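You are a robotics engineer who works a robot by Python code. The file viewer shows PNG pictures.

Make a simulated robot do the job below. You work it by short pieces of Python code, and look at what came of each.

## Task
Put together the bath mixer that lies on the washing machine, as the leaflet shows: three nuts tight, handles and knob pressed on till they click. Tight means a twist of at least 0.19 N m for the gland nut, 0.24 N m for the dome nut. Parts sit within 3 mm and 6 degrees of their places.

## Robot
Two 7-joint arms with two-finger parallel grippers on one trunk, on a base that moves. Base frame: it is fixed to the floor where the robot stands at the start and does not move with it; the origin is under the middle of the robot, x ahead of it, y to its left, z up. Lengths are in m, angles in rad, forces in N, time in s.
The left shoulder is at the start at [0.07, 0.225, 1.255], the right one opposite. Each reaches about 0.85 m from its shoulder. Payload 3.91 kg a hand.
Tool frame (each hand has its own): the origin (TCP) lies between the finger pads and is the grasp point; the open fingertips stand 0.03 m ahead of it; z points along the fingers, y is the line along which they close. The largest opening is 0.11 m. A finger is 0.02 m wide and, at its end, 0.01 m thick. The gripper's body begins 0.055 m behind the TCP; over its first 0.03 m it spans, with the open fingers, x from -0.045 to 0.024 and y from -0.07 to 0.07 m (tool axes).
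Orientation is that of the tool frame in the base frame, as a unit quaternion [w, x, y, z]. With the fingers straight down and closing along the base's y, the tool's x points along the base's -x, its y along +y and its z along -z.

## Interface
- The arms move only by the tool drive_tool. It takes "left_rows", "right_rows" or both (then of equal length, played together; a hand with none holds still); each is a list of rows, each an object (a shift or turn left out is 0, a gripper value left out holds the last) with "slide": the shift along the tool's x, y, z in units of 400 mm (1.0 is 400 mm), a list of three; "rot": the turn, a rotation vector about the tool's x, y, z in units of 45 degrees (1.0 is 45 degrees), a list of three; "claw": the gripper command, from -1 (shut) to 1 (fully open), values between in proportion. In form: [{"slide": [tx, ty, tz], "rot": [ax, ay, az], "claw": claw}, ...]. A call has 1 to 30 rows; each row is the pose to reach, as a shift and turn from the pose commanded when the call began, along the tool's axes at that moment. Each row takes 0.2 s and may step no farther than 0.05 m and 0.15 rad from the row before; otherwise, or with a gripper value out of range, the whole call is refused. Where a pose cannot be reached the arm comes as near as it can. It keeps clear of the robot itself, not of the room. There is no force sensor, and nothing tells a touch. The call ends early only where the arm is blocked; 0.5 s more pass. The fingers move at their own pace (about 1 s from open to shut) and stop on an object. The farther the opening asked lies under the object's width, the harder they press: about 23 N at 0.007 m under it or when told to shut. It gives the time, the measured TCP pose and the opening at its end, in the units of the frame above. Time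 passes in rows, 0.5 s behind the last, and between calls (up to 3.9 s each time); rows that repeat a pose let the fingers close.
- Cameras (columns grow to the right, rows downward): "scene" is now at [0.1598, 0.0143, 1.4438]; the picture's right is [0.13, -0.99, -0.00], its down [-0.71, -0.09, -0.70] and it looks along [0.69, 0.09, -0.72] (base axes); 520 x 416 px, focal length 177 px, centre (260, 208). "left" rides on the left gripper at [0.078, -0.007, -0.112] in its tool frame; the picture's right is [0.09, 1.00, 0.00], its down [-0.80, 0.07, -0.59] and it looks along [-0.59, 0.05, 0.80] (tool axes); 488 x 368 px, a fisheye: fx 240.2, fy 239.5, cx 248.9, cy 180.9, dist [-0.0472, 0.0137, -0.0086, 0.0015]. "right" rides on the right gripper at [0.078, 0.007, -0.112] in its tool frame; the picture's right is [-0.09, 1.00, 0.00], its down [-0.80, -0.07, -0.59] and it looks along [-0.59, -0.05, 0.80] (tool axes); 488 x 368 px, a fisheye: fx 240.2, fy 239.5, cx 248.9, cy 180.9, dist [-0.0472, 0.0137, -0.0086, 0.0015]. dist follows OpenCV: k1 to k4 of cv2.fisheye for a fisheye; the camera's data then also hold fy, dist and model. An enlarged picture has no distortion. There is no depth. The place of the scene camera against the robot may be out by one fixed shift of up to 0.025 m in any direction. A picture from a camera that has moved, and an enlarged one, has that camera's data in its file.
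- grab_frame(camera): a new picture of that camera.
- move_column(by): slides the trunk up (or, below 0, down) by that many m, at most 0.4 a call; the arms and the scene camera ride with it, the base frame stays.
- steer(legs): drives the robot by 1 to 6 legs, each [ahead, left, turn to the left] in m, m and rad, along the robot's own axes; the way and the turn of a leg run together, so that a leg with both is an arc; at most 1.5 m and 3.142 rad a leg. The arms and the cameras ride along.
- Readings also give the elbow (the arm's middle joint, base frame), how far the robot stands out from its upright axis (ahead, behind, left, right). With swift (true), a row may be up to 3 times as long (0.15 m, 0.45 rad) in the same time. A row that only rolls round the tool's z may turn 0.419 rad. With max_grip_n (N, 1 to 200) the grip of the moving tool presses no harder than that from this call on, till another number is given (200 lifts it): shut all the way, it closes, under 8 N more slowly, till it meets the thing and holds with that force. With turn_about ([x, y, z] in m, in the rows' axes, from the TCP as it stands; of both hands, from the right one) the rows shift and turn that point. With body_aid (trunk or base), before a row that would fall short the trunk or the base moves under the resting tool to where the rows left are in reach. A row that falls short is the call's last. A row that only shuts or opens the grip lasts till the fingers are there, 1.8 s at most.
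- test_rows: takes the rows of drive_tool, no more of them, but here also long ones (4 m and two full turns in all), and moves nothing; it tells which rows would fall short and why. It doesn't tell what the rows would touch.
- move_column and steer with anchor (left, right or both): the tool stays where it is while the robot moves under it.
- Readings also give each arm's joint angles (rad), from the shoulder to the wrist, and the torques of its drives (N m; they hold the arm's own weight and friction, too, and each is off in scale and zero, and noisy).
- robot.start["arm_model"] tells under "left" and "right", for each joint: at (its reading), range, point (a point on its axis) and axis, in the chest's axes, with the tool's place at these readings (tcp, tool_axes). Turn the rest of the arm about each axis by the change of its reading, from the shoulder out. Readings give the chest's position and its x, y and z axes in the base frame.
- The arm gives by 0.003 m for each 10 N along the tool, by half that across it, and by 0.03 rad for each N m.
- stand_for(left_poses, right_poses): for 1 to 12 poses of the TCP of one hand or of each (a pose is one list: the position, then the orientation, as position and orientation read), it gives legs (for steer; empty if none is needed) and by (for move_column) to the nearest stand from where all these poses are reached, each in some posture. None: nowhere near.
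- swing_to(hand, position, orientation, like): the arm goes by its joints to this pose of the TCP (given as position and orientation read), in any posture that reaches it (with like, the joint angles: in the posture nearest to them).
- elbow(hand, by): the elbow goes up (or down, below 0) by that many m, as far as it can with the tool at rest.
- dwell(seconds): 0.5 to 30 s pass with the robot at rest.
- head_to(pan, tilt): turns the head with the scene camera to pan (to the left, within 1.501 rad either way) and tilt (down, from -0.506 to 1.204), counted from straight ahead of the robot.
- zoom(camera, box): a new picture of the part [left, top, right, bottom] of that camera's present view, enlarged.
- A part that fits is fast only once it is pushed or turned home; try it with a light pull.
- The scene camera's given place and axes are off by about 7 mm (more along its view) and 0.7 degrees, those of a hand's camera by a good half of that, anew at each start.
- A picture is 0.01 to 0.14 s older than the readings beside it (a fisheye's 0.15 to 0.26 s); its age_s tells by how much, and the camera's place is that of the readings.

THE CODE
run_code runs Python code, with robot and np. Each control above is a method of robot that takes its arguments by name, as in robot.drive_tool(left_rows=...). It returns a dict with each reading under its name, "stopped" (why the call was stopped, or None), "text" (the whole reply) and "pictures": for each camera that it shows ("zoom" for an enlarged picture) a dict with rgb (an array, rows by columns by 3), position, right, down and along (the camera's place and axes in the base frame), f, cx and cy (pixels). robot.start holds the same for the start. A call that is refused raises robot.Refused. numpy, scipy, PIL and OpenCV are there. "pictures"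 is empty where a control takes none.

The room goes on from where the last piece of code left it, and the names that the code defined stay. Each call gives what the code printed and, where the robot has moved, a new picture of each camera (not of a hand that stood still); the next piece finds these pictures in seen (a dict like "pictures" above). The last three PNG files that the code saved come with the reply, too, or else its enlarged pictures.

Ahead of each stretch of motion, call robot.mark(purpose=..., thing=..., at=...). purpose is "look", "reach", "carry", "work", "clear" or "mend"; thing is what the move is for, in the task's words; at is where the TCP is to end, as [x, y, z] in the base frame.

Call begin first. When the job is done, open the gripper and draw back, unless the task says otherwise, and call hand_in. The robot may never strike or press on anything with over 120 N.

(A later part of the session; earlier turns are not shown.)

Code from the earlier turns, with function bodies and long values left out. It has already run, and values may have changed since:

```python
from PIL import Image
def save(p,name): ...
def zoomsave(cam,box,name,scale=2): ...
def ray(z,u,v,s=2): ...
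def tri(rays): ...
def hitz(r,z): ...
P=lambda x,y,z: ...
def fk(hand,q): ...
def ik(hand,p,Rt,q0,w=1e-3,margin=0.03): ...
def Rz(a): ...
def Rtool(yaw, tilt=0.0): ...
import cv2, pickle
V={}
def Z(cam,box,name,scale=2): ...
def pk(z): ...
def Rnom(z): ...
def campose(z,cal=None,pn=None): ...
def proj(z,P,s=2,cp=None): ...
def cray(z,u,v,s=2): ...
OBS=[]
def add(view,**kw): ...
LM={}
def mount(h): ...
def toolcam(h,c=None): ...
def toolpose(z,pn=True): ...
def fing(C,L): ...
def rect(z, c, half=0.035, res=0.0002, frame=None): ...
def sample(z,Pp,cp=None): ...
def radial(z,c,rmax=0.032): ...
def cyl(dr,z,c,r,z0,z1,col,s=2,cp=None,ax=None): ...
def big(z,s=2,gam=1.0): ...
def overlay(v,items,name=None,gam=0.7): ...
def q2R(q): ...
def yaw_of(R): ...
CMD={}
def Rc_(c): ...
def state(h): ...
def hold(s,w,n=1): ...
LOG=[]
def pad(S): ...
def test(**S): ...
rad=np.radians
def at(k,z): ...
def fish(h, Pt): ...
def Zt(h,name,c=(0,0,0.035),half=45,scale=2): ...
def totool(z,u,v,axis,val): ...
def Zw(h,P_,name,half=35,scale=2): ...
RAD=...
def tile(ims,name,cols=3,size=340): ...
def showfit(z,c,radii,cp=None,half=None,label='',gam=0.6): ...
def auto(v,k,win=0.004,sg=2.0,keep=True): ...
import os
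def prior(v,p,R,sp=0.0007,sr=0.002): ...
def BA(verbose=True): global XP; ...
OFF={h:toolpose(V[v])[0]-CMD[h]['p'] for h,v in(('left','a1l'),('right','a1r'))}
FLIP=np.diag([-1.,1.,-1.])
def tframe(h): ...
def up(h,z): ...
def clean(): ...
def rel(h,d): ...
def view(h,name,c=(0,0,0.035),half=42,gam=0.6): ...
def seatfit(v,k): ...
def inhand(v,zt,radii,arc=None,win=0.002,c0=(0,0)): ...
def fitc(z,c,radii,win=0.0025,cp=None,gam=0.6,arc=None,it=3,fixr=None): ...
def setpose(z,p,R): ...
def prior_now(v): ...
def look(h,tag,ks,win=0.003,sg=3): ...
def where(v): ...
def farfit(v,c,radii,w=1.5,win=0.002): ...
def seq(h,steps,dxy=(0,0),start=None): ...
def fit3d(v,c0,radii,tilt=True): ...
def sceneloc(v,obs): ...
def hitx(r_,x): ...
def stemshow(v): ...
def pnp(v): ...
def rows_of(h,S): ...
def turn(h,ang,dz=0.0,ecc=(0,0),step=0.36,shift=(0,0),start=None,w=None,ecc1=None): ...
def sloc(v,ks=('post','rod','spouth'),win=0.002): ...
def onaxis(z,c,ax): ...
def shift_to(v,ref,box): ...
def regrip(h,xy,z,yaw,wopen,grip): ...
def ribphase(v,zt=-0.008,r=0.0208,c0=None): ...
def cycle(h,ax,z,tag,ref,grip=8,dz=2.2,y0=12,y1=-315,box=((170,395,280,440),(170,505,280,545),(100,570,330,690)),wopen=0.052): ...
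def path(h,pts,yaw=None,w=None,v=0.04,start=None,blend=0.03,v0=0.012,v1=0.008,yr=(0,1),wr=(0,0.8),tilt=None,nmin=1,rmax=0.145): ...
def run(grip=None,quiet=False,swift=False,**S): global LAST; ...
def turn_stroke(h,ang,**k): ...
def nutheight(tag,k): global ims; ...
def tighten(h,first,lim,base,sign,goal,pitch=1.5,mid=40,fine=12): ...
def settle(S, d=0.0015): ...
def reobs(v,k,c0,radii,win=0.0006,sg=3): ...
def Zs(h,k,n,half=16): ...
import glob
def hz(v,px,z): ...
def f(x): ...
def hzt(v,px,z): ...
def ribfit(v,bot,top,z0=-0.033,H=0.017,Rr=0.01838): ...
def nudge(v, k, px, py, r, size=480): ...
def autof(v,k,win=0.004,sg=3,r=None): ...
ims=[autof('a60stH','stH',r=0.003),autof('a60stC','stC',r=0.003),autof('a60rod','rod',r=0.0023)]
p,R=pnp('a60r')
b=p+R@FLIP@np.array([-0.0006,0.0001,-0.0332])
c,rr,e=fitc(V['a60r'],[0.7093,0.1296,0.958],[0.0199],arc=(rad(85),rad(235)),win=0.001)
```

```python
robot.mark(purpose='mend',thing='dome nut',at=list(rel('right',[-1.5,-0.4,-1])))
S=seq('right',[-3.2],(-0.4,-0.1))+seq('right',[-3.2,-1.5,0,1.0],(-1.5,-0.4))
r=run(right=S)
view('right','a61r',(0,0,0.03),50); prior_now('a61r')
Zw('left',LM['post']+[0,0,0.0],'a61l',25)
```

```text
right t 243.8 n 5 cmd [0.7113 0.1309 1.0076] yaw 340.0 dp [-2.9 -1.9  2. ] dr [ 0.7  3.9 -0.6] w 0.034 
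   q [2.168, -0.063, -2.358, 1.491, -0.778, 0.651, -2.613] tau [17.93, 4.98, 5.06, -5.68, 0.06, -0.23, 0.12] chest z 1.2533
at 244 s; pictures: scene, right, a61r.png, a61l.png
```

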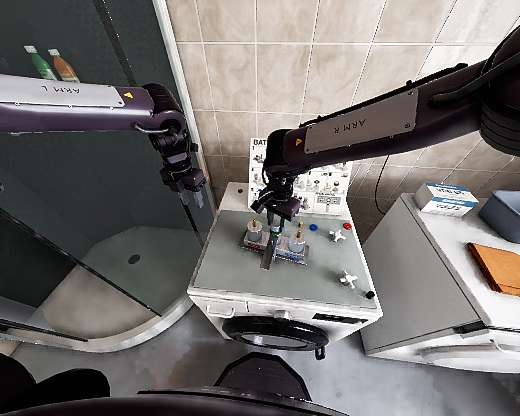

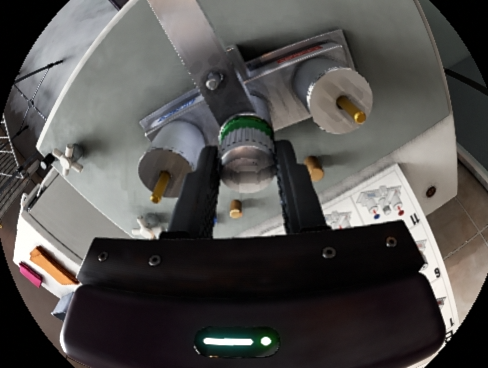

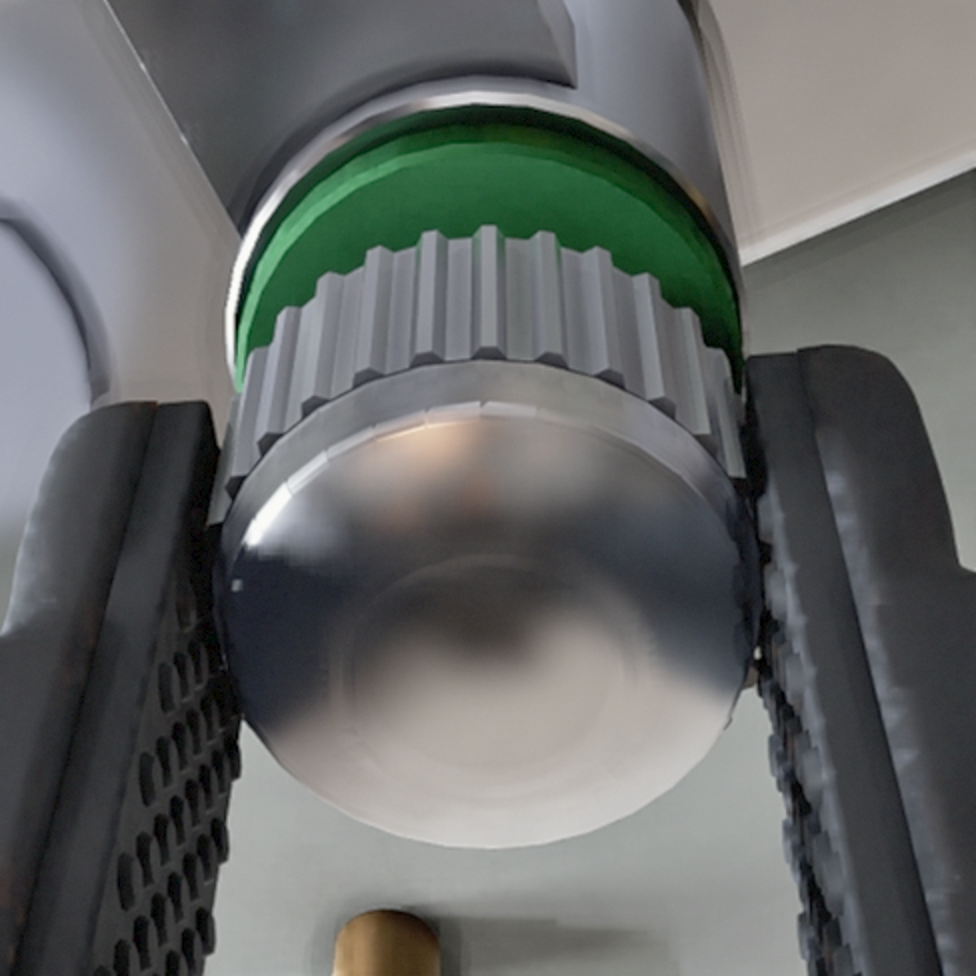

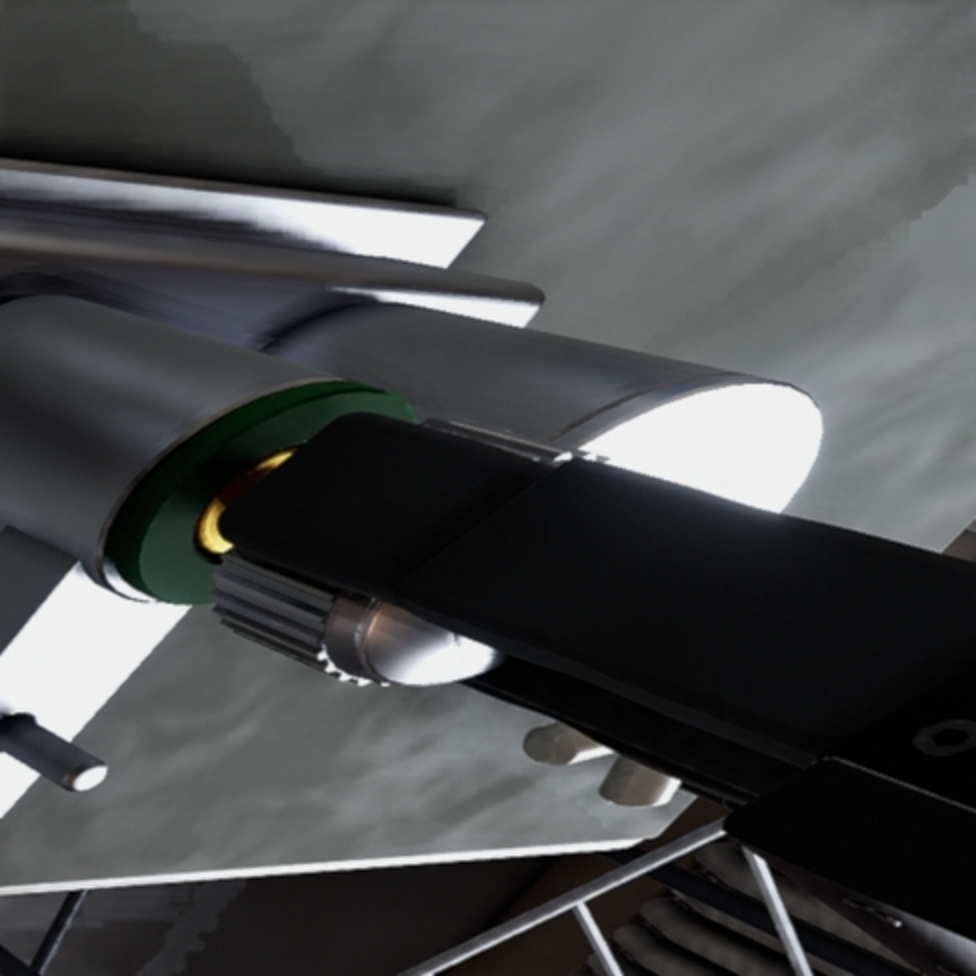

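```python
robot.mark(purpose='carry',thing='dome nut',at=list(rel('right',[0,0,-5.5])))
r=run(right=seq('right',[2,4,5.5]))
view('right','a62r',(0,0,0.03),50); prior_now('a62r')
for a in [a for a in LOG if a[0]=='right'][-40:]: print(np.round(a[1][:3],4),round(np.degrees(a[1][3])),np.round((a[2]-a[1][:3])*1e3,1),a[4],a[6][[0,6]])
```

```text
right t 244.8 n 3 cmd [0.7113 0.1309 1.0021] yaw 340.0 dp [-2.8 -2.1  0.4] dr [ 0.7  3.9 -0.6] w 0.034 
   q [2.154, -0.066, -2.363, 1.487, -0.773, 0.641, -2.611] tau [17.87, 5.88, 5.24, -5.73, 0.15, -0.29, 0.08] chest z 1.2533
[ 0.6971 -0.1718  0.915 ] 22 [ 0.7 -0.9  0.6] 0.0372 [14.3   0.09]
[ 0.6948 -0.1708  0.8946] 22 [-1.5 -1.   0.5] 0.0211 [12.99  0.13]
[ 0.705 -0.045  0.985] 48 [-1.9 -1.   0.3] 0.021 [16.77  0.13]
[0.711  0.0557 0.9583] 48 [-1.8 -1.9  1.4] 0.021 [18.11  0.11]
[0.7107 0.0553 0.9476] 48 [-2.5 -1.6  1.1] 0.0212 [18.23  0.07]
[0.7107 0.0553 0.9476] 48 [-2.1 -1.8  1.5] 0.0339 [18.39  0.07]
[ 0.8035 -0.0168  0.9257] 65 [-3.  -1.6  0.3] 0.0339 [19.78  0.13]
[ 0.8038 -0.0164  0.9033] 65 [-1.3 -1.6  1.7] 0.0221 [19.87  0.05]
[0.7108 0.0557 0.9662] 65 [-3.1 -0.9  1.3] 0.0221 [18.66  0.12]
[0.711  0.0545 0.9524] 65 [-1.8 -1.2  2.7] 0.0221 [16.52  0.15]
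[0.711  0.0545 0.9524] 65 [-3.4 -0.3  0.9] 0.0361 [18.19  0.09]
[ 0.7122 -0.0277  0.9003] 65 [-1.5 -2.5  1.4] 0.0361 [17.58  0.06]
[ 0.7134 -0.027   0.8884] 65 [-2.4 -1.6  1.2] 0.0198 [17.79  0.14]
[0.711  0.2057 1.0227] 65 [-2.1 -1.   1.8] 0.0198 [18.83  0.11]
[0.7112 0.2054 0.9734] 65 [-2.3 -0.1  0.9] 0.0198 [18.28  0.15]
[0.7112 0.2054 0.9734] 65 [-2.5 -2.6  1.8] 0.0341 [18.82  0.14]
[ 0.769  -0.0157  0.8992] 85 [-3.6 -1.6  0.1] 0.0341 [19.34  0.11]
[ 0.7692 -0.0151  0.8899] 85 [-2.1 -1.6  0.6] 0.0201 [19.65  0.12]
[0.7114 0.0554 1.0217] 85 [-1.7  0.6  1.7] 0.0198 [18.38  0.13]
[0.7113 0.0541 0.9751] 85 [-2.4 -1.7  1.7] 0.0198 [17.39  0.17]
[0.7113 0.0541 0.9751] 85 [-2.  -1.9  2. ] 0.0359 [18.24  0.1 ]
[ 0.7481 -0.1416  0.9012] 45 [-1.5 -1.4  0.4] 0.0501 [16.58  0.08]
[ 0.7477 -0.1411  0.8895] 45 [-2.3 -1.8  0.8] 0.037 [16.4   0.11]
[ 0.7477 -0.1411  0.8895] 45 [-2.8 -1.8  0.7] 0.0365 [16.77  0.09]
[0.7112 0.1308 0.9998] 45 [-2.9 -0.6  0.8] 0.0365 [18.75  0.07]
[0.712  0.1304 0.9326] 45 [-3.1 -0.6  1.3] 0.0366 [18.38  0.07]
[0.712  0.1304 0.9326] 45 [-3.4 -1.   1.5] 0.0484 [18.38  0.1 ]
[ 0.7137 -0.0777  0.9014] 45 [-1.6 -1.2  1.1] 0.0484 [16.67  0.07]
[ 0.7127 -0.0766  0.8894] 45 [-2.8 -1.1  1.2] 0.0367 [16.59  0.11]
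[0.7112 0.1308 0.9993] 45 [-2.4 -1.4  0.7] 0.0367 [18.93  0.15]
[0.7115 0.1305 0.9883] 45 [-0.7 -1.1  2.3] 0.0367 [17.41  0.1 ]
[ 0.8931 -0.0761  0.9261] 105 [-1.8 -1.5  1.9] 0.0528 [22.85  0.11]
[ 0.8912 -0.0759  0.8916] 105 [-2.6 -0.9  0.9] 0.034 [21.46  0.09]
[0.7112 0.1308 1.0171] 340 [-2.4 -0.9  1.4] 0.034 [17.48  0.1 ]
[0.7128 0.1313 1.0086] 340 [-2.1 -0.8  3.6] 0.034 [15.12  0.07]
[0.7113 0.1309 1.0076] 340 [-2.9 -1.9  2. ] 0.034 [17.93  0.12]
[0.7113 0.1309 1.0021] 340 [-2.8 -2.1  0.4] 0.034 [17.87  0.08]
at 245 s; pictures: scene, right, a62r.png
```

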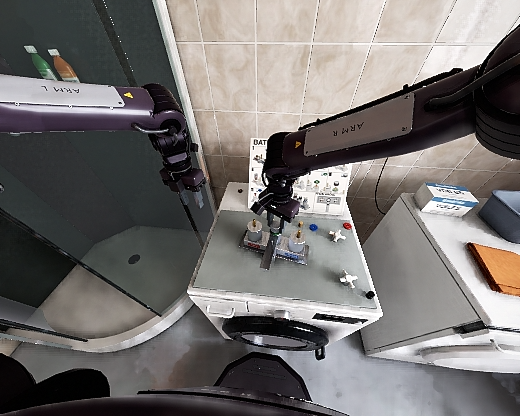

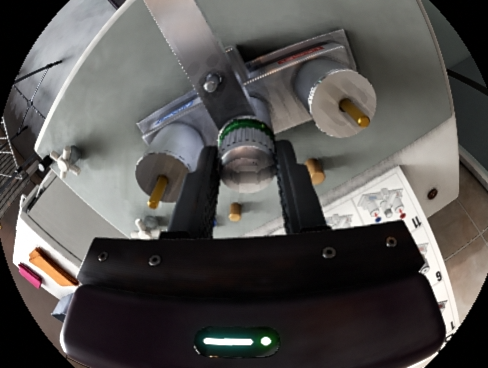

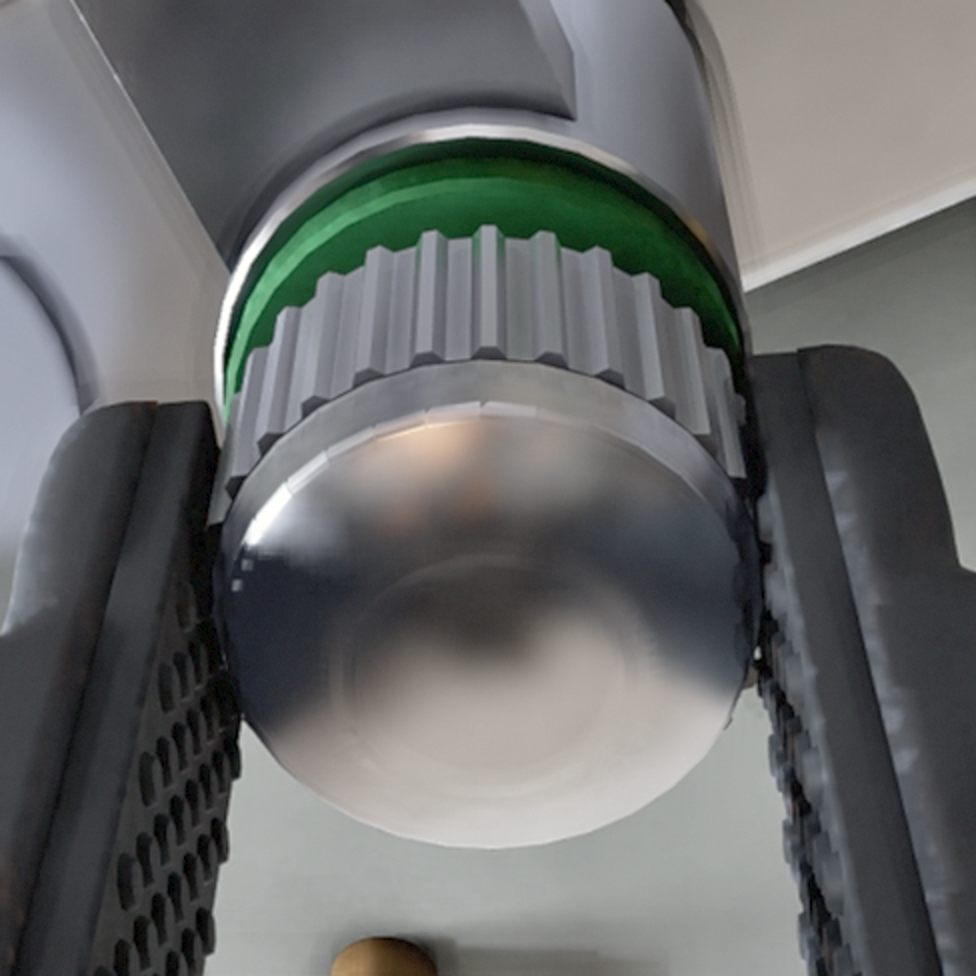

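```python
robot.mark(purpose='carry',thing='dome nut',at=list(rel('right',[0,0,-3])))
r=run(right=seq('right',[1.5,3]))
view('right','a63r',(0,0,0.03),50); prior_now('a63r')
for a in [a for a in LOG if a[0]=='right']:
    if 0.039<a[4]<0.05 and abs(a[1][1]-0.055)<0.003: print(np.round(a[1][:3],4),round(np.degrees(a[1][3])),np.round((a[2]-a[1][:3])*1e3,1),a[4],a[6][[0,6]],a[5][6])
```

```text
right t 245.3 n 2 cmd [0.7113 0.1309 0.9991] yaw 340.0 dp [-2.9 -2.1  3.4] dr [ 2.3  1.6 -0.6] w 0.034 
   q [2.154, -0.066, -2.363, 1.487, -0.773, 0.639, -2.611] tau [14.11, 3.64, 4.02, -4.11, 0.08, 0.06, 0.13] chest z 1.2535
at 245 s; pictures: scene, a63r.png
```

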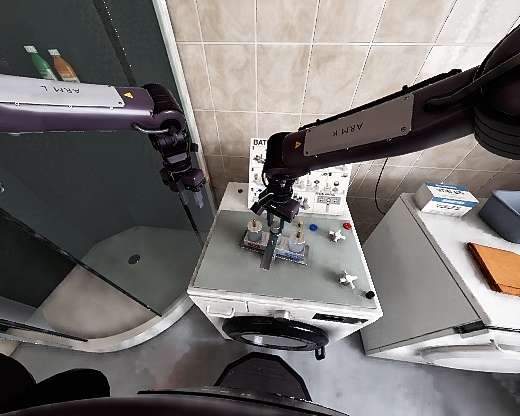

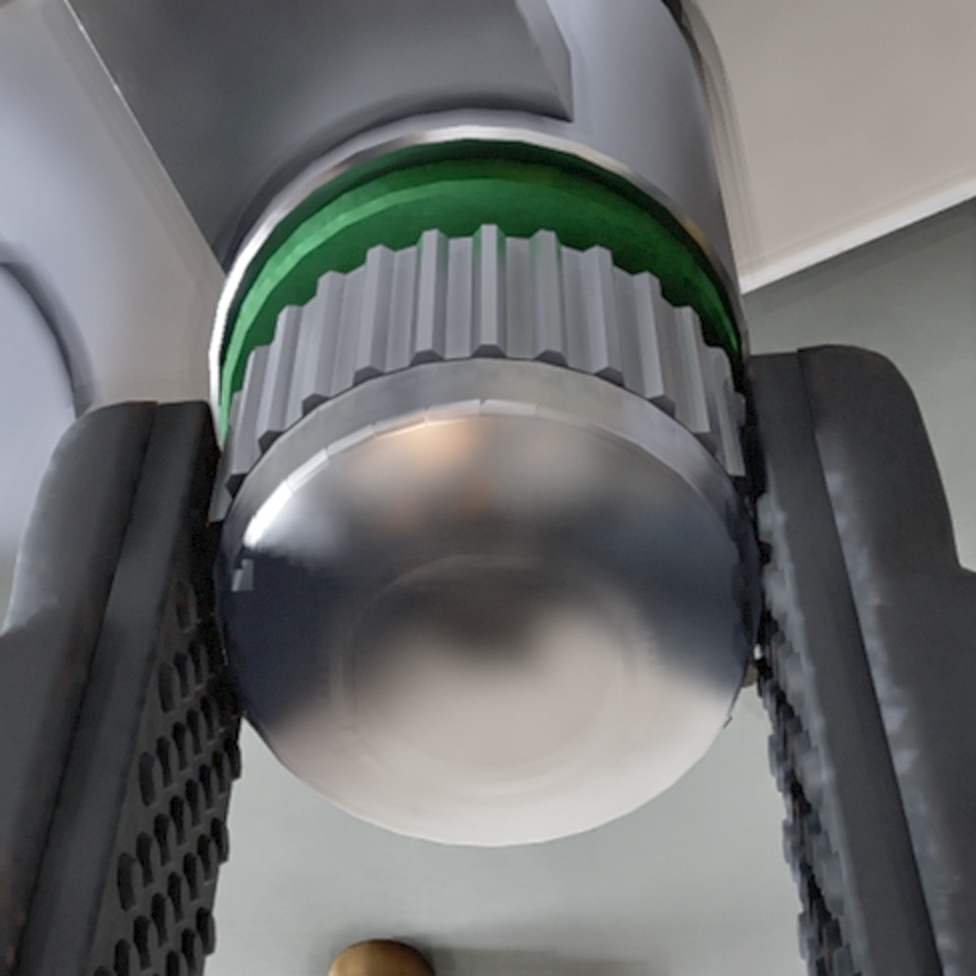

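```python
robot.mark(purpose='work',thing='dome nut',at=list(CMD['right']['p']))
S=turn_stroke('right',-315,dz=0.0,ecc=(-0.6,0.1)); print(len(S)); test(right=S)
r=run(right=S)
view('right','a64r',(0,0,0.03),50); prior_now('a64r')
```

```text
16
every row is in reach
right t 249.0 n 16 cmd [0.7113 0.1314 0.9991] yaw 25.0 dp [-2.3 -2.6  2.3] dr [-5.2  5.   1.2] w 0.034 
   q [1.85, 0.079, -1.936, 1.354, -1.295, 0.344, 2.576] tau [17.38, 1.69, 6.78, -2.54, -0.37, 0.18, 0.16] chest z 1.2549
at 249 s; pictures: scene, right, a64r.png
```

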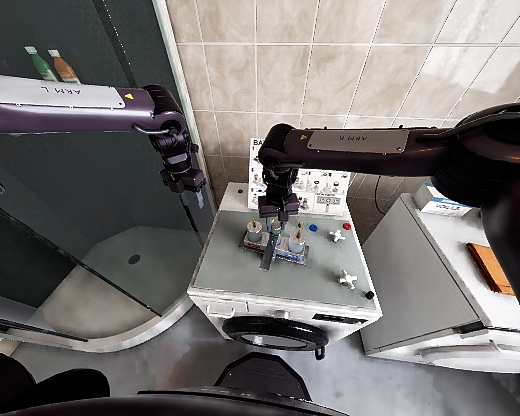

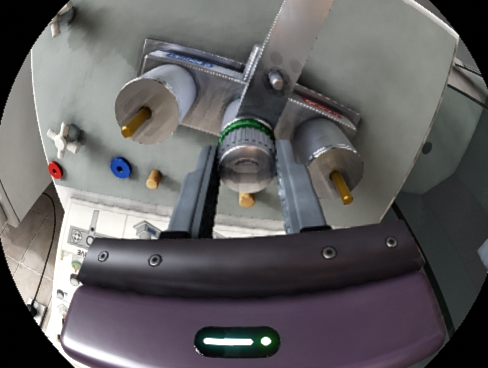

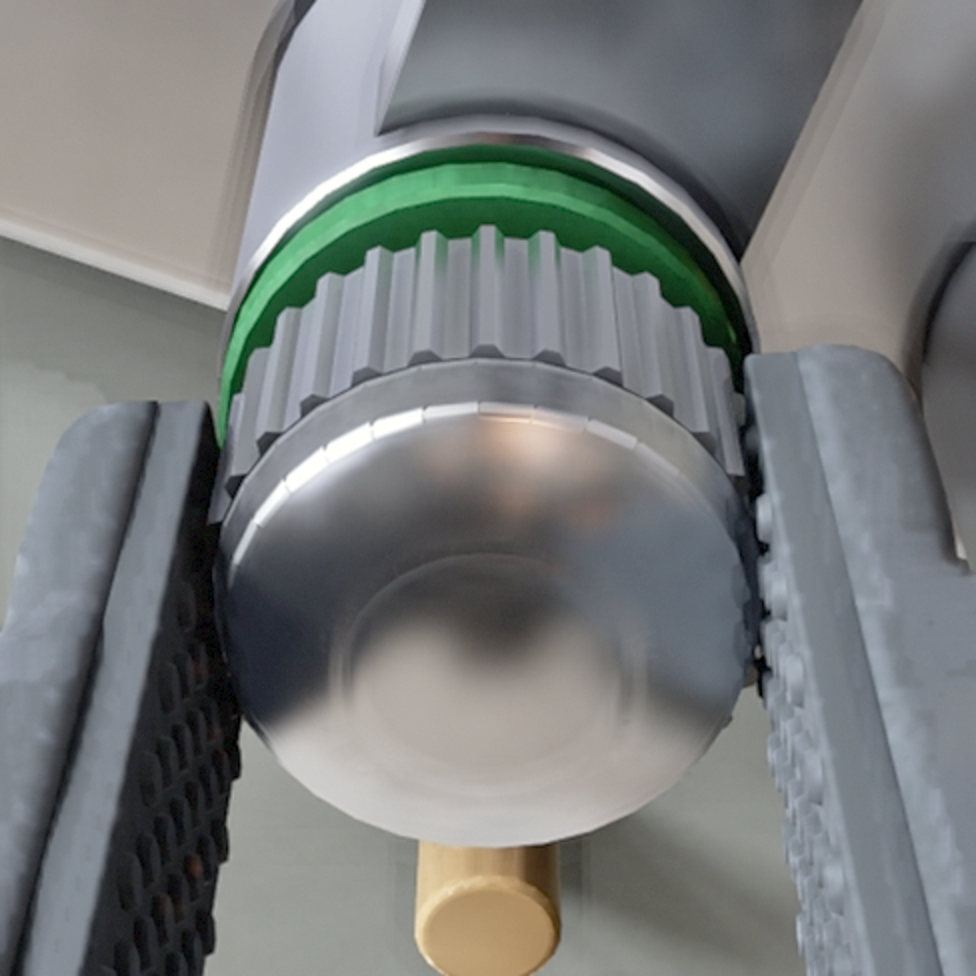

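```python
AX=np.array([0.7110,0.1306])
z=1.0008
for i in range(2):
    robot.mark(purpose='work',thing='dome nut',at=[AX[0],AX[1],z-0.0014])
    r=regrip('right',AX,z,rad(350),0.046,14)
    r=run(right=turn_stroke('right',-338,dz=1.4))
    z-=0.0014
    view('right','a65r%d'%i,(0,0,0.03),50)
    if r['right_joint torques'][6]>0.24: break
```

```text
right t 254.3 n 18 cmd [0.711  0.1306 1.0008] yaw 350.0 dp [-2.1 -2.   0.8] dr [-3.8  2.3  0.3] w 0.0346 
   q [2.161, -0.08, -2.382, 1.487, -0.747, 0.649, -2.77] tau [17.22, 4.34, 4.79, -5.15, -0.22, 0.2, 0.1] chest z 1.255
right t 258.1 n 17 cmd [0.711  0.1306 0.9994] yaw 12.0 dp [-0.7 -1.5  1.6] dr [ 0.2 -2.   1. ] w 0.0346 
   q [1.85, 0.082, -1.941, 1.367, -1.286, 0.335, 2.812] tau [17.76, 3.16, 7.42, -2.56, -0.54, 0.15, 0.15] chest z 1.2559
right t 263.2 n 18 cmd [0.711  0.1306 0.9994] yaw 350.0 dp [-0.7 -1.6  1.9] dr [-6.   0.5  0.3] w 0.0341 
   q [2.159, -0.082, -2.384, 1.489, -0.747, 0.646, -2.768] tau [17.86, 5.53, 5.07, -4.63, -0.07, -0.01, 0.08] chest z 1.255
right t 267.0 n 17 cmd [0.711  0.1306 0.998 ] yaw 12.0 dp [-2.1 -0.9  1.3] dr [ 2.2 -1.8  3. ] w 0.0338 
   q [1.854, 0.084, -1.948, 1.37, -1.276, 0.34, 2.815] tau [16.98, 3.28, 7.01, -2.14, -0.42, 0.0, 0.19] chest z 1.2548
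at 267 s; pictures: scene, right, a65r0.png, a65r1.png
```

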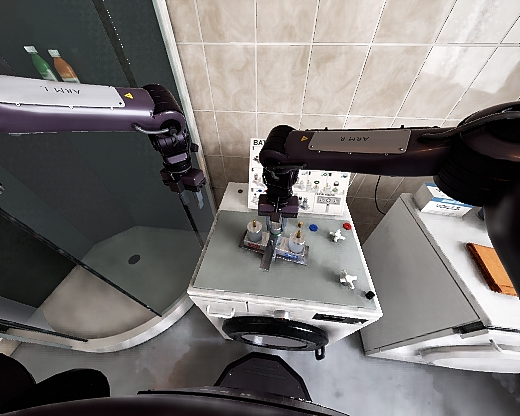

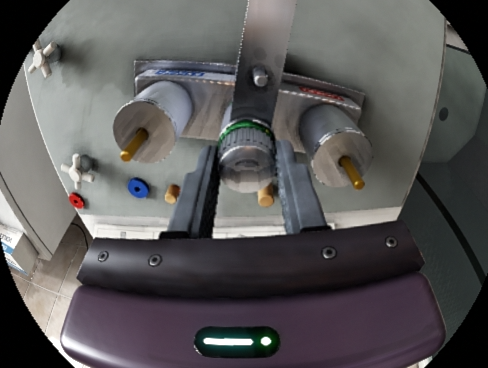

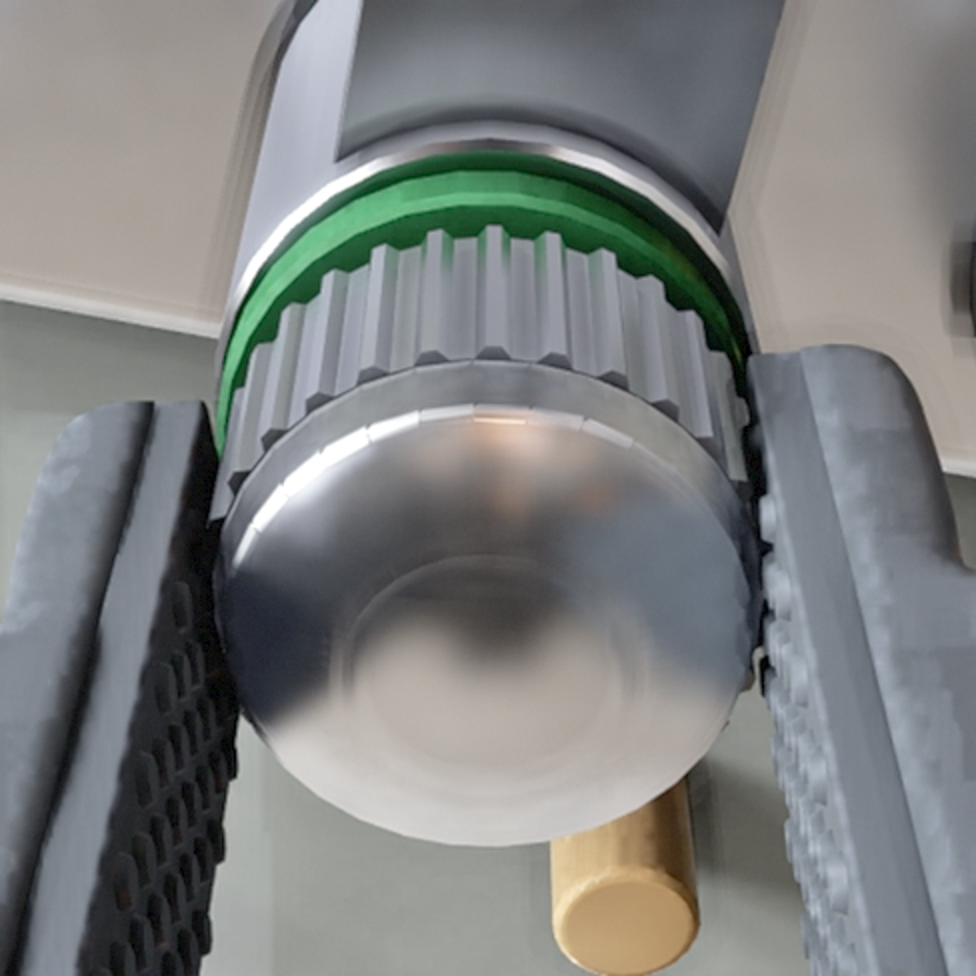

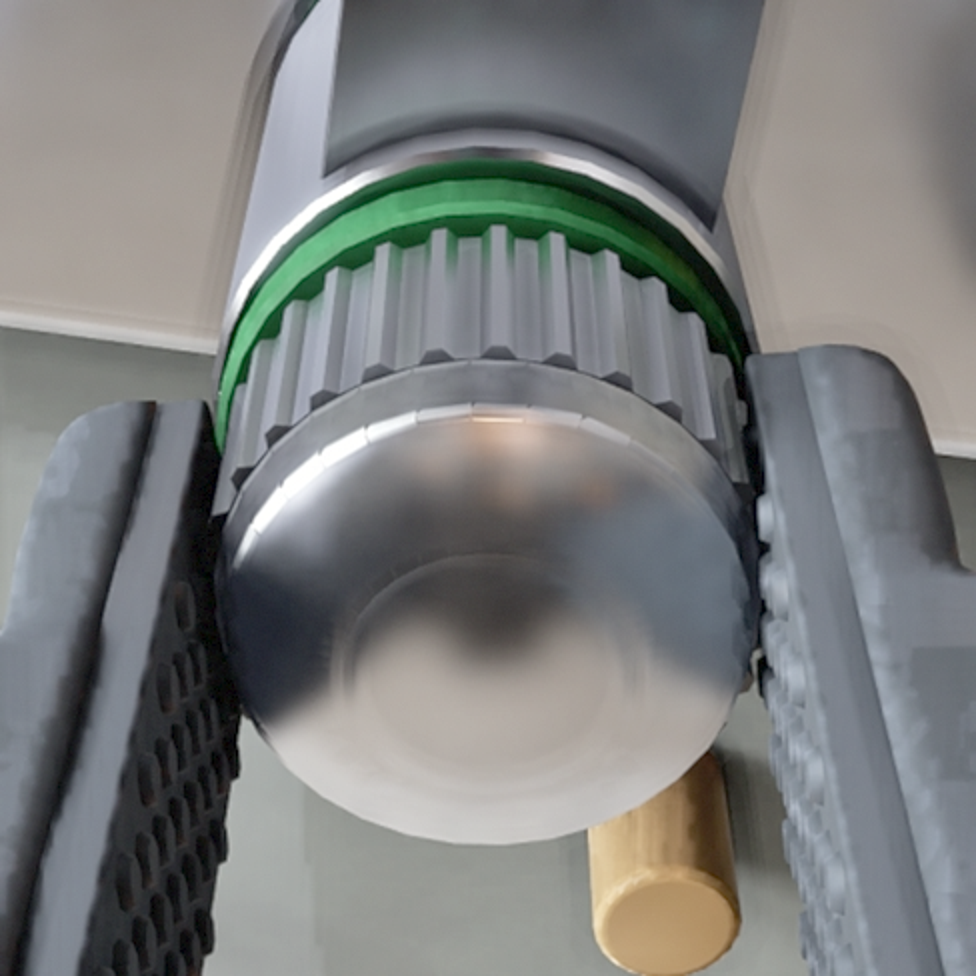

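```python
for n in ['a60r','a61r','a61l','a62r','a63r','a64r','a65r0','a65r1']:
    if os.path.exists(n+'.png'): os.remove(n+'.png')
Zw('scene',LM['post']+[0,0,-0.012],'a65s',16)
view('right','a65z',(0.012,0,0.035),25)
```

```text
at 267 s; pictures: a65s.png, a65z.png
```

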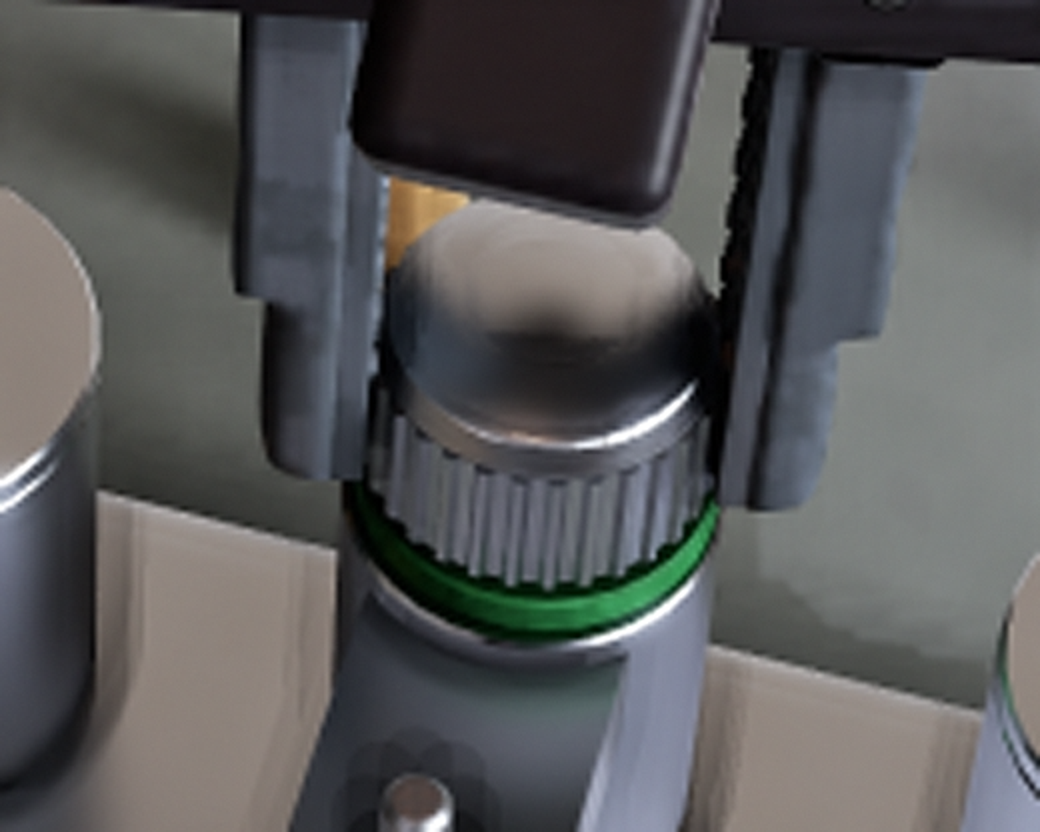

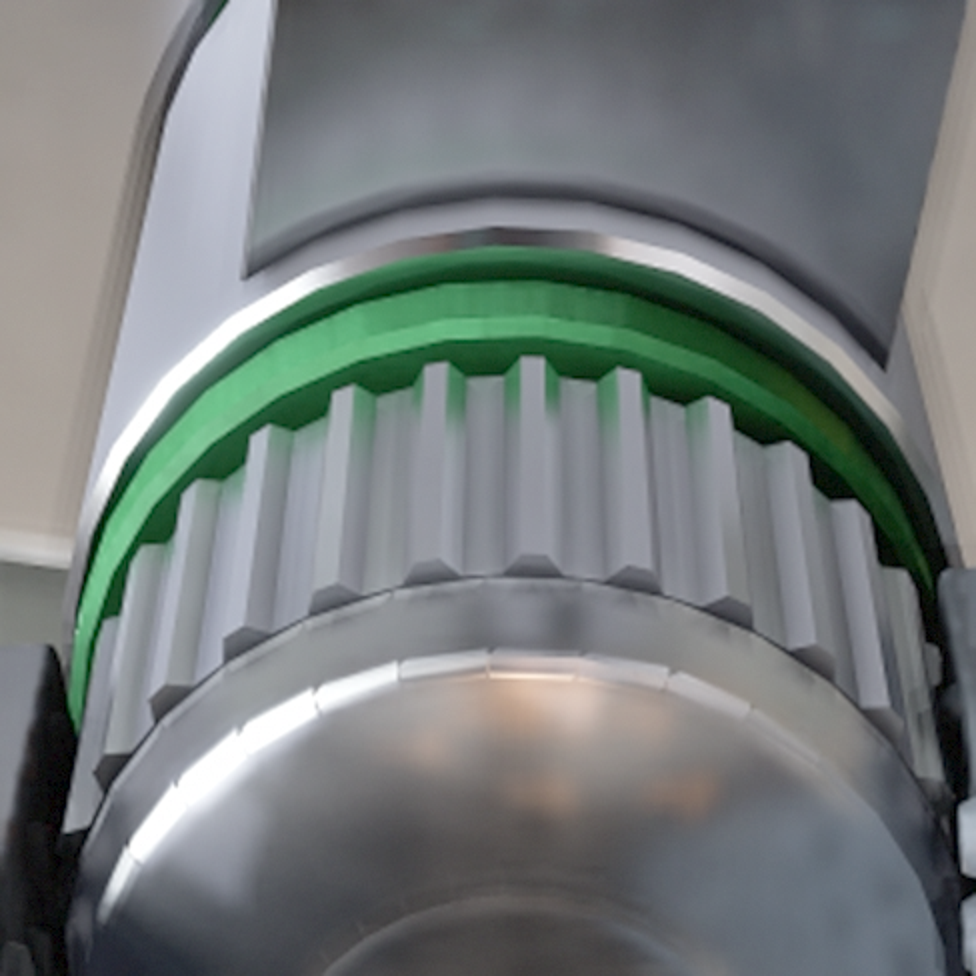

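```python
robot.mark(purpose='work',thing='dome nut',at=[AX[0],AX[1],z-0.0014])
r=regrip('right',AX,z,rad(350),0.046,14)
r=run(right=turn_stroke('right',-338,dz=1.4)); z-=0.0014
view('right','a66z',(0.012,0,0.035),25)
```

```text
right t 272.5 n 18 cmd [0.711  0.1306 0.998 ] yaw 350.0 dp [-2.1 -1.   1.4] dr [ 2.3  3.8 -1.7] w 0.0347 
   q [2.157, -0.077, -2.382, 1.494, -0.74, 0.637, -2.766] tau [15.67, 4.18, 4.38, -4.68, -0.07, 0.15, 0.09] chest z 1.2548
right t 276.3 n 17 cmd [0.711  0.1306 0.9966] yaw 12.0 dp [-2.1  0.4  1.3] dr [ 2.2 -1.8  3. ] w 0.0346 
   q [1.857, 0.08, -1.95, 1.368, -1.278, 0.346, 2.813] tau [17.6, 3.11, 7.4, -2.37, -0.54, 0.11, 0.15] chest z 1.2535
at 276 s; pictures: scene, a66z.png
```

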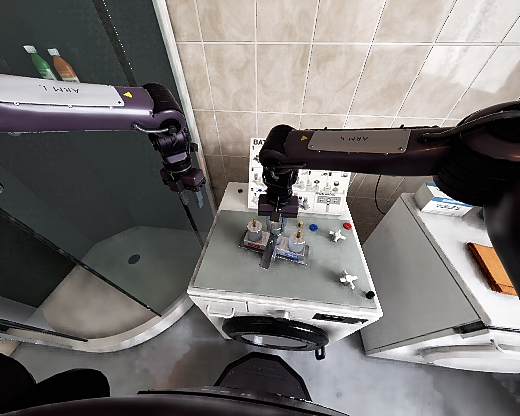

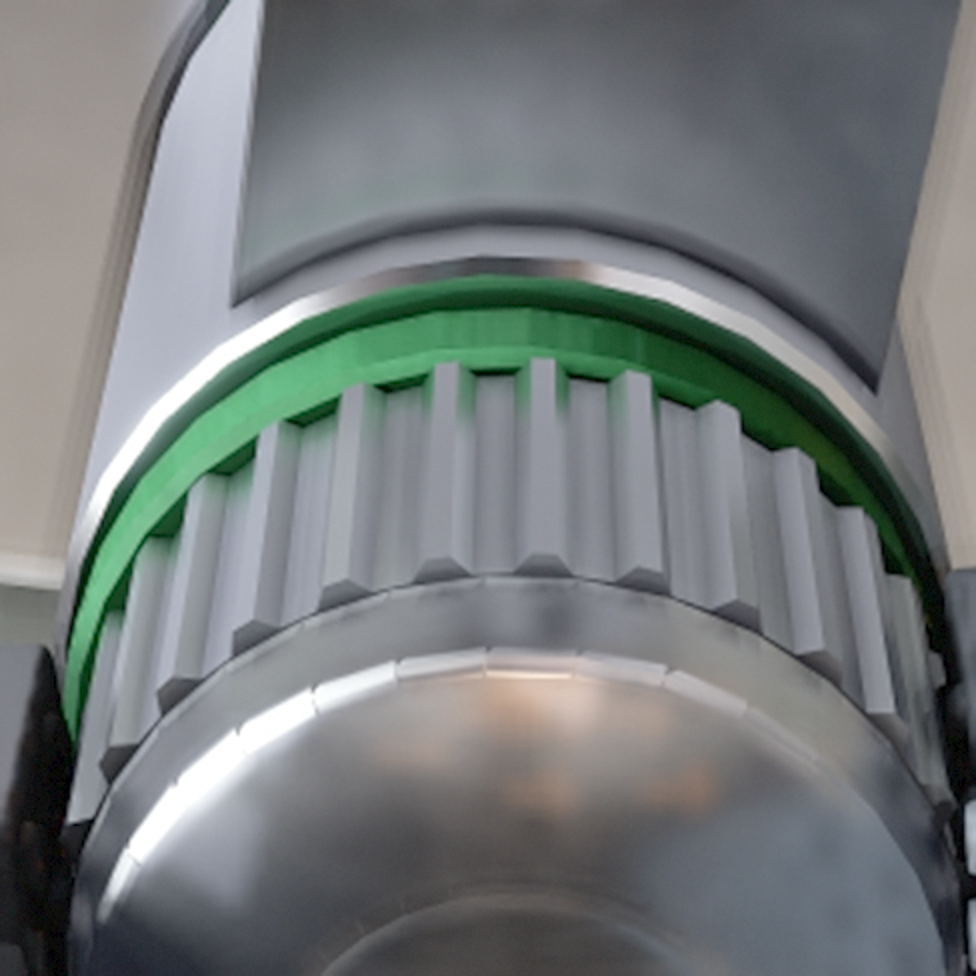

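```python
robot.mark(purpose='work',thing='dome nut',at=[AX[0],AX[1],z-0.001])
r=regrip('right',AX,z,rad(350),0.046,200)
print(tighten('right',80,14,0.105,+1,0.36,mid=45,fine=12))
view('right','a67z',(0.012,0,0.035),25)
```

```text
right t 281.7 n 18 cmd [0.711  0.1306 0.9966] yaw 350.0 dp [-2.6  0.4  1. ] dr [0.2 2.  2.3] w 0.0346 
   q [2.152, -0.082, -2.386, 1.487, -0.74, 0.639, -2.77] tau [17.89, 5.53, 4.57, -6.59, 0.03, -0.45, 0.12] chest z 1.2556
right t 283.1 n 5 cmd [0.711  0.1306 0.9963] yaw 270.0 dp [-2.  -0.7  0.1] dr [ 1.4  1.4 -2.8] w 0.0346 
   q [1.976, 0.033, -2.128, 1.419, -1.087, 0.476, -1.578] tau [18.82, 5.65, 5.79, -4.65, -1.02, -0.34, 0.19] chest z 1.2554
   twist 0.09
right t 284.4 n 5 cmd [0.711  0.1306 0.9961] yaw 225.0 dp [-3.4 -1.3  1.6] dr [0. 0. 5.] w 0.0345 
   q [1.878, 0.075, -1.99, 1.382, -1.236, 0.372, -0.883] tau [19.97, 4.35, 6.79, -3.85, -0.15, -0.67, 0.24] chest z 1.2552
   twist 0.14
right t 285.5 n 4 cmd [0.711  0.1306 0.996 ] yaw 213.0 dp [-3.1 -0.9  0.8] dr [-1.7  5.8 14.4] w 0.0339 
   q [1.854, 0.073, -1.96, 1.36, -1.271, 0.354, -0.707] tau [18.07, 3.35, 6.92, -4.04, -0.1, -0.55, 0.43] chest z 1.2552
   twist 0.33
right t 286.5 n 4 cmd [0.711  0.1306 0.996 ] yaw 201.0 dp [-2.7 -0.7  0.7] dr [-2.7  3.6 11.8] w 0.0347 
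   q [1.88, 0.068, -1.993, 1.372, -1.237, 0.38, -0.476] tau [18.41, 2.97, 7.38, -3.86, -0.26, -0.32, 0.46] chest z 1.2549
   twist 0.36
right t 287.7 n 4 cmd [0.711  0.1306 0.9959] yaw 189.0 dp [-3.3 -0.9  1. ] dr [-4.1  1.7  3.1] w 0.0344 
   q [1.902, 0.065, -2.014, 1.386, -1.215, 0.398, -0.243] tau [18.76, 2.94, 7.17, -3.8, -0.28, -0.12, 0.25] chest z 1.2526
   twist 0.15
right t 288.8 n 4 cmd [0.711  0.1306 0.9959] yaw 177.0 dp [-3.2 -0.8  1. ] dr [ 0.2  6.  16.4] w 0.0341 
   q [1.874, 0.075, -1.977, 1.374, -1.25, 0.374, -0.066] tau [18.47, 4.71, 6.88, -3.95, -0.38, -0.4, 0.5] chest z 1.2528
   twist 0.4
True
at 289 s; pictures: scene, right, a67z.png
```

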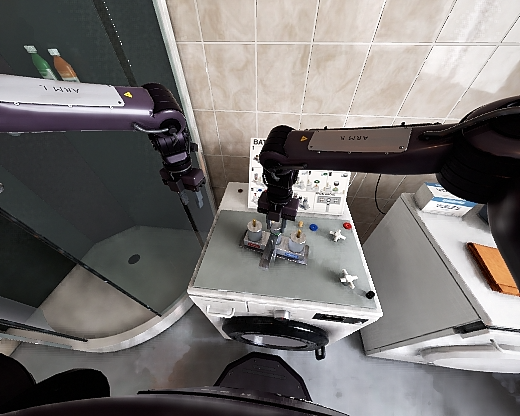

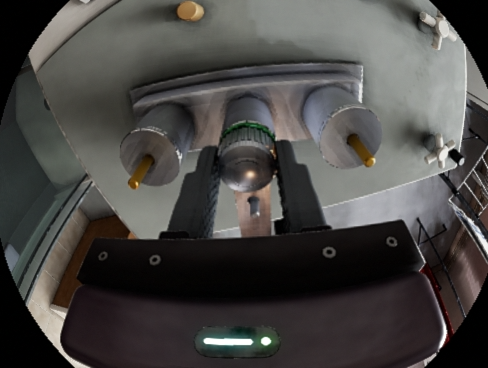

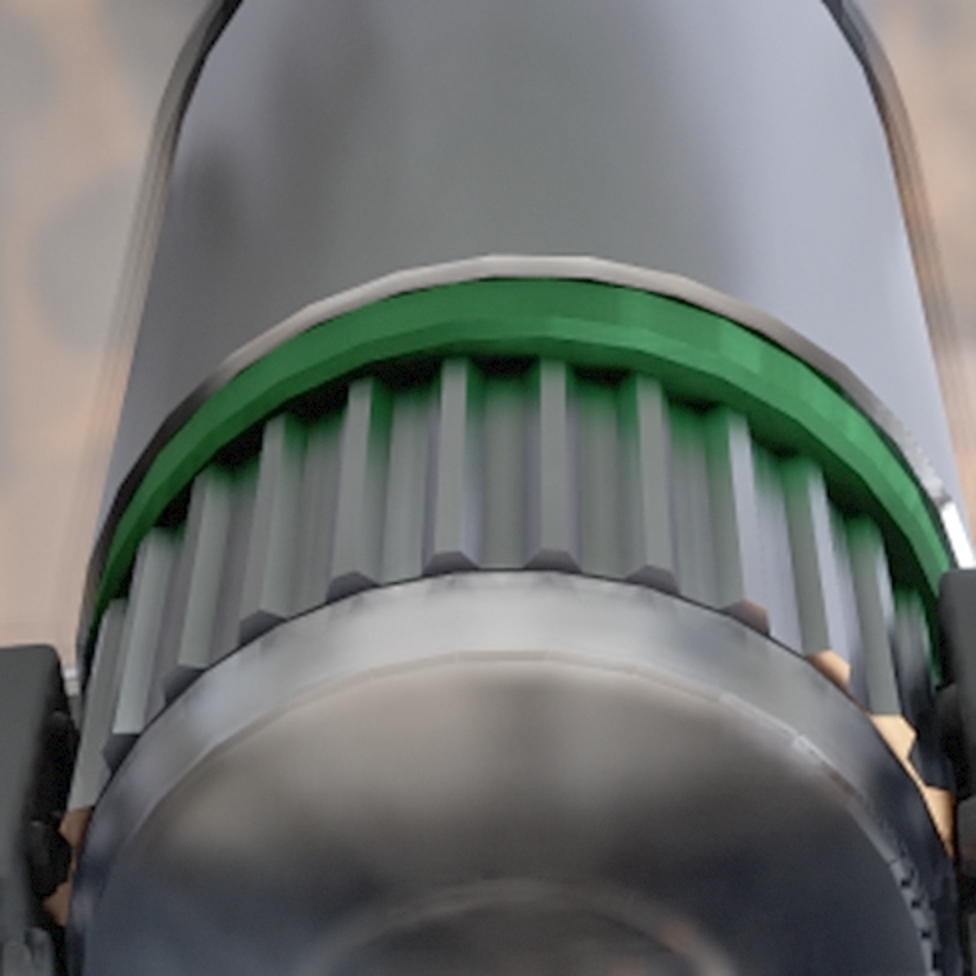

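```python
z_=view('right','a67y',(0.016,0,0.013),14)
def unwrap(v,zt,r0,r1,a0=140,a1=220,c=(0,0)):
    z=V[v]; cp=tframe(z['cam']); A=np.radians(np.linspace(a0,a1,960)); Rr=np.linspace(r1,r0,200)
    Pp=np.stack([c[0]+np.outer(Rr,np.cos(A)),c[1]+np.outer(Rr,np.sin(A)),np.full((200,960),zt)],-1)
    uv=proj(z,Pp,1,cp).astype(np.float32); a=cv2.remap(np.asarray(z['rgb']).astype(np.uint8),uv[...,0],uv[...,1],cv2.INTER_CUBIC)
    g=cv2.cvtColor(a,cv2.COLOR_RGB2GRAY); return cv2.createCLAHE(4,(8,2)).apply(g)
Image.fromarray(np.vstack([unwrap(v,-0.0115,0.0135,0.022) for v in ['a65z','a66z','a67z']])).save('uw.png')
```

```text
at 289 s; pictures: a67y.png, uw.png
```

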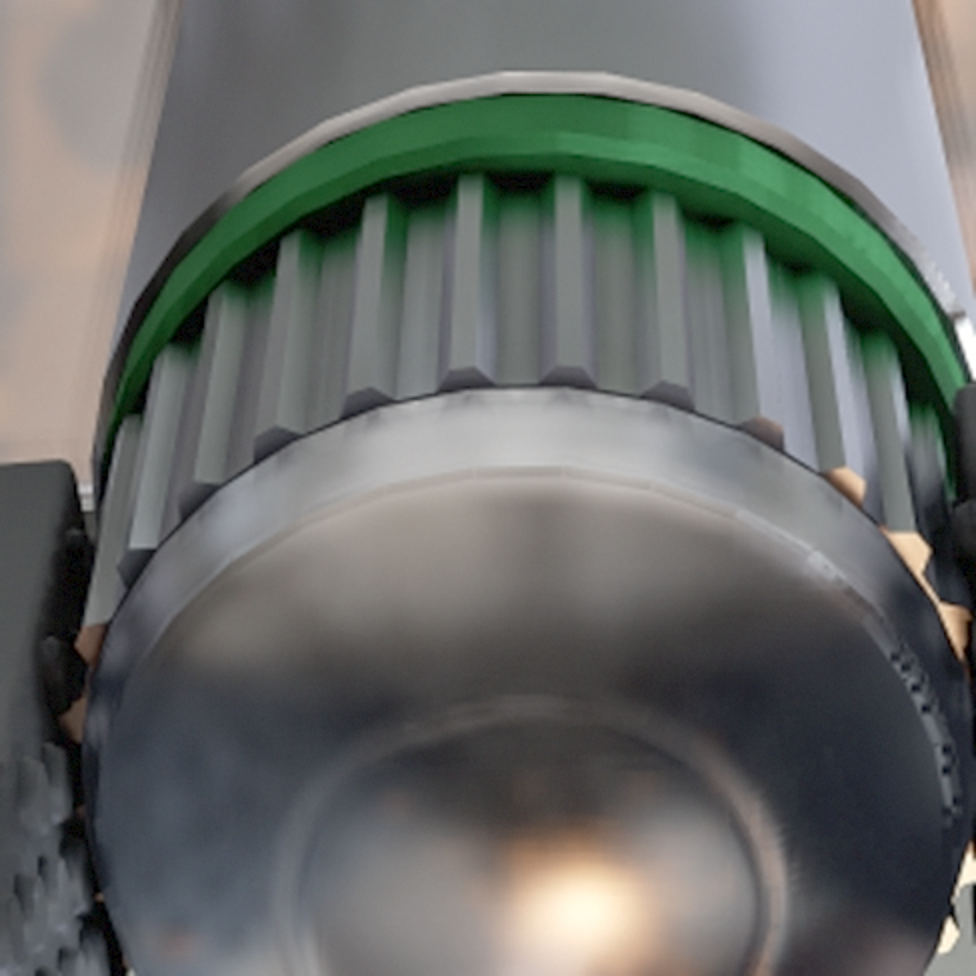

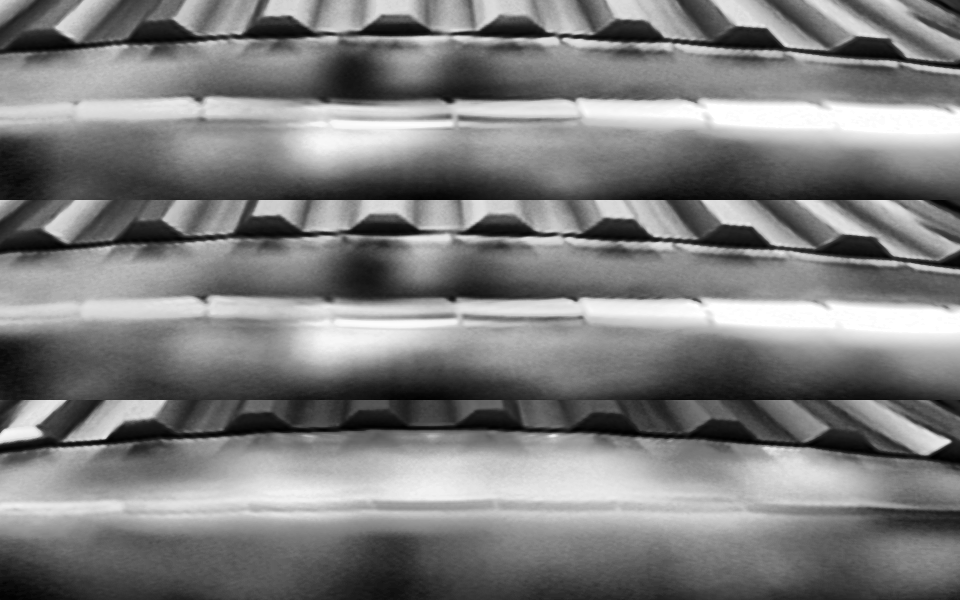

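```python
for n in glob.glob('*.png'): os.remove(n)
S=hold(state('right'),0.046)
p0=CMD['right']['p']
tgt=np.array([LM['discB'][0],LM['discB'][1],0.904])-OFF['right']
S2=path('right',[[p0[0],p0[1],1.05],[0.79,0.05,1.04],[tgt[0],tgt[1],0.98],tgt],yaw=rad(95),w=0.046,start=S[-1],yr=(0.15,0.9))
S=settle(S+S2); print(len(S)); test(right=S)
robot.mark(purpose='reach',thing='blue disc',at=list(tgt))
r=run(right=S)
view('right','a68r',(0,0,0.04),45); prior_now('a68r')
ims=[auto('a68r','discB')]+look('right','a68r',['discR','h2'])
p,R=pnp('a68r'); print((LM['discB']-p)*1e3)
c,rr,e=fitc(V['a68r'],LM['discB'],RAD['discB'],0.002); print((c-p)*1e3)
tile(ims,'t68')
```

```text
19
every row is in reach
right t 293.3 n 19 cmd [ 0.8441 -0.0009  0.9031] yaw 95.0 dp [-1.3 -0.7  2.3] dr [-0.1  2.8  6.1] w 0.0459 
   q [1.623, 0.18, -2.101, 0.88, -1.185, 0.363, 0.834] tau [21.32, 1.08, 5.29, -3.41, 0.03, -0.14, 0.04] chest z 1.2557
a68r discB d [-0.25 -0.64  0.  ] dia [ 8.94 31.75] err 0.05
Traceback (most recent call last):
  File "code114", line 10, in <module>
    ims=[auto('a68r','discB')]+look('right','a68r',['discR','h2'])
                               ~~~~^^^^^^^^^^^^^^^^^^^^^^^^^^^^^^^
  File "code33", line 11, in look
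    n=tag+'_'+k; Zw(h,LM[k],n,36,1); os.remove(n+'.png')
                 ~~^^^^^^^^^^^^^^^^
  File "code21", line 33, in Zw
    return Z(h,[max(u-half,0),max(v-hv,0),min(u+half,W),min(v+hv,H)],name,scale)
  File "code10", line 4, in Z
    r=robot.zoom(camera=cam,box=[float(b) for b in box]); z=dict(r['pictures']['zoom']); z['cam']=cam; z['name']=name
Refused: -3.1090839757137587 is not a number from 0 to 368
at 293 s; pictures: scene, right, a68r.png
```

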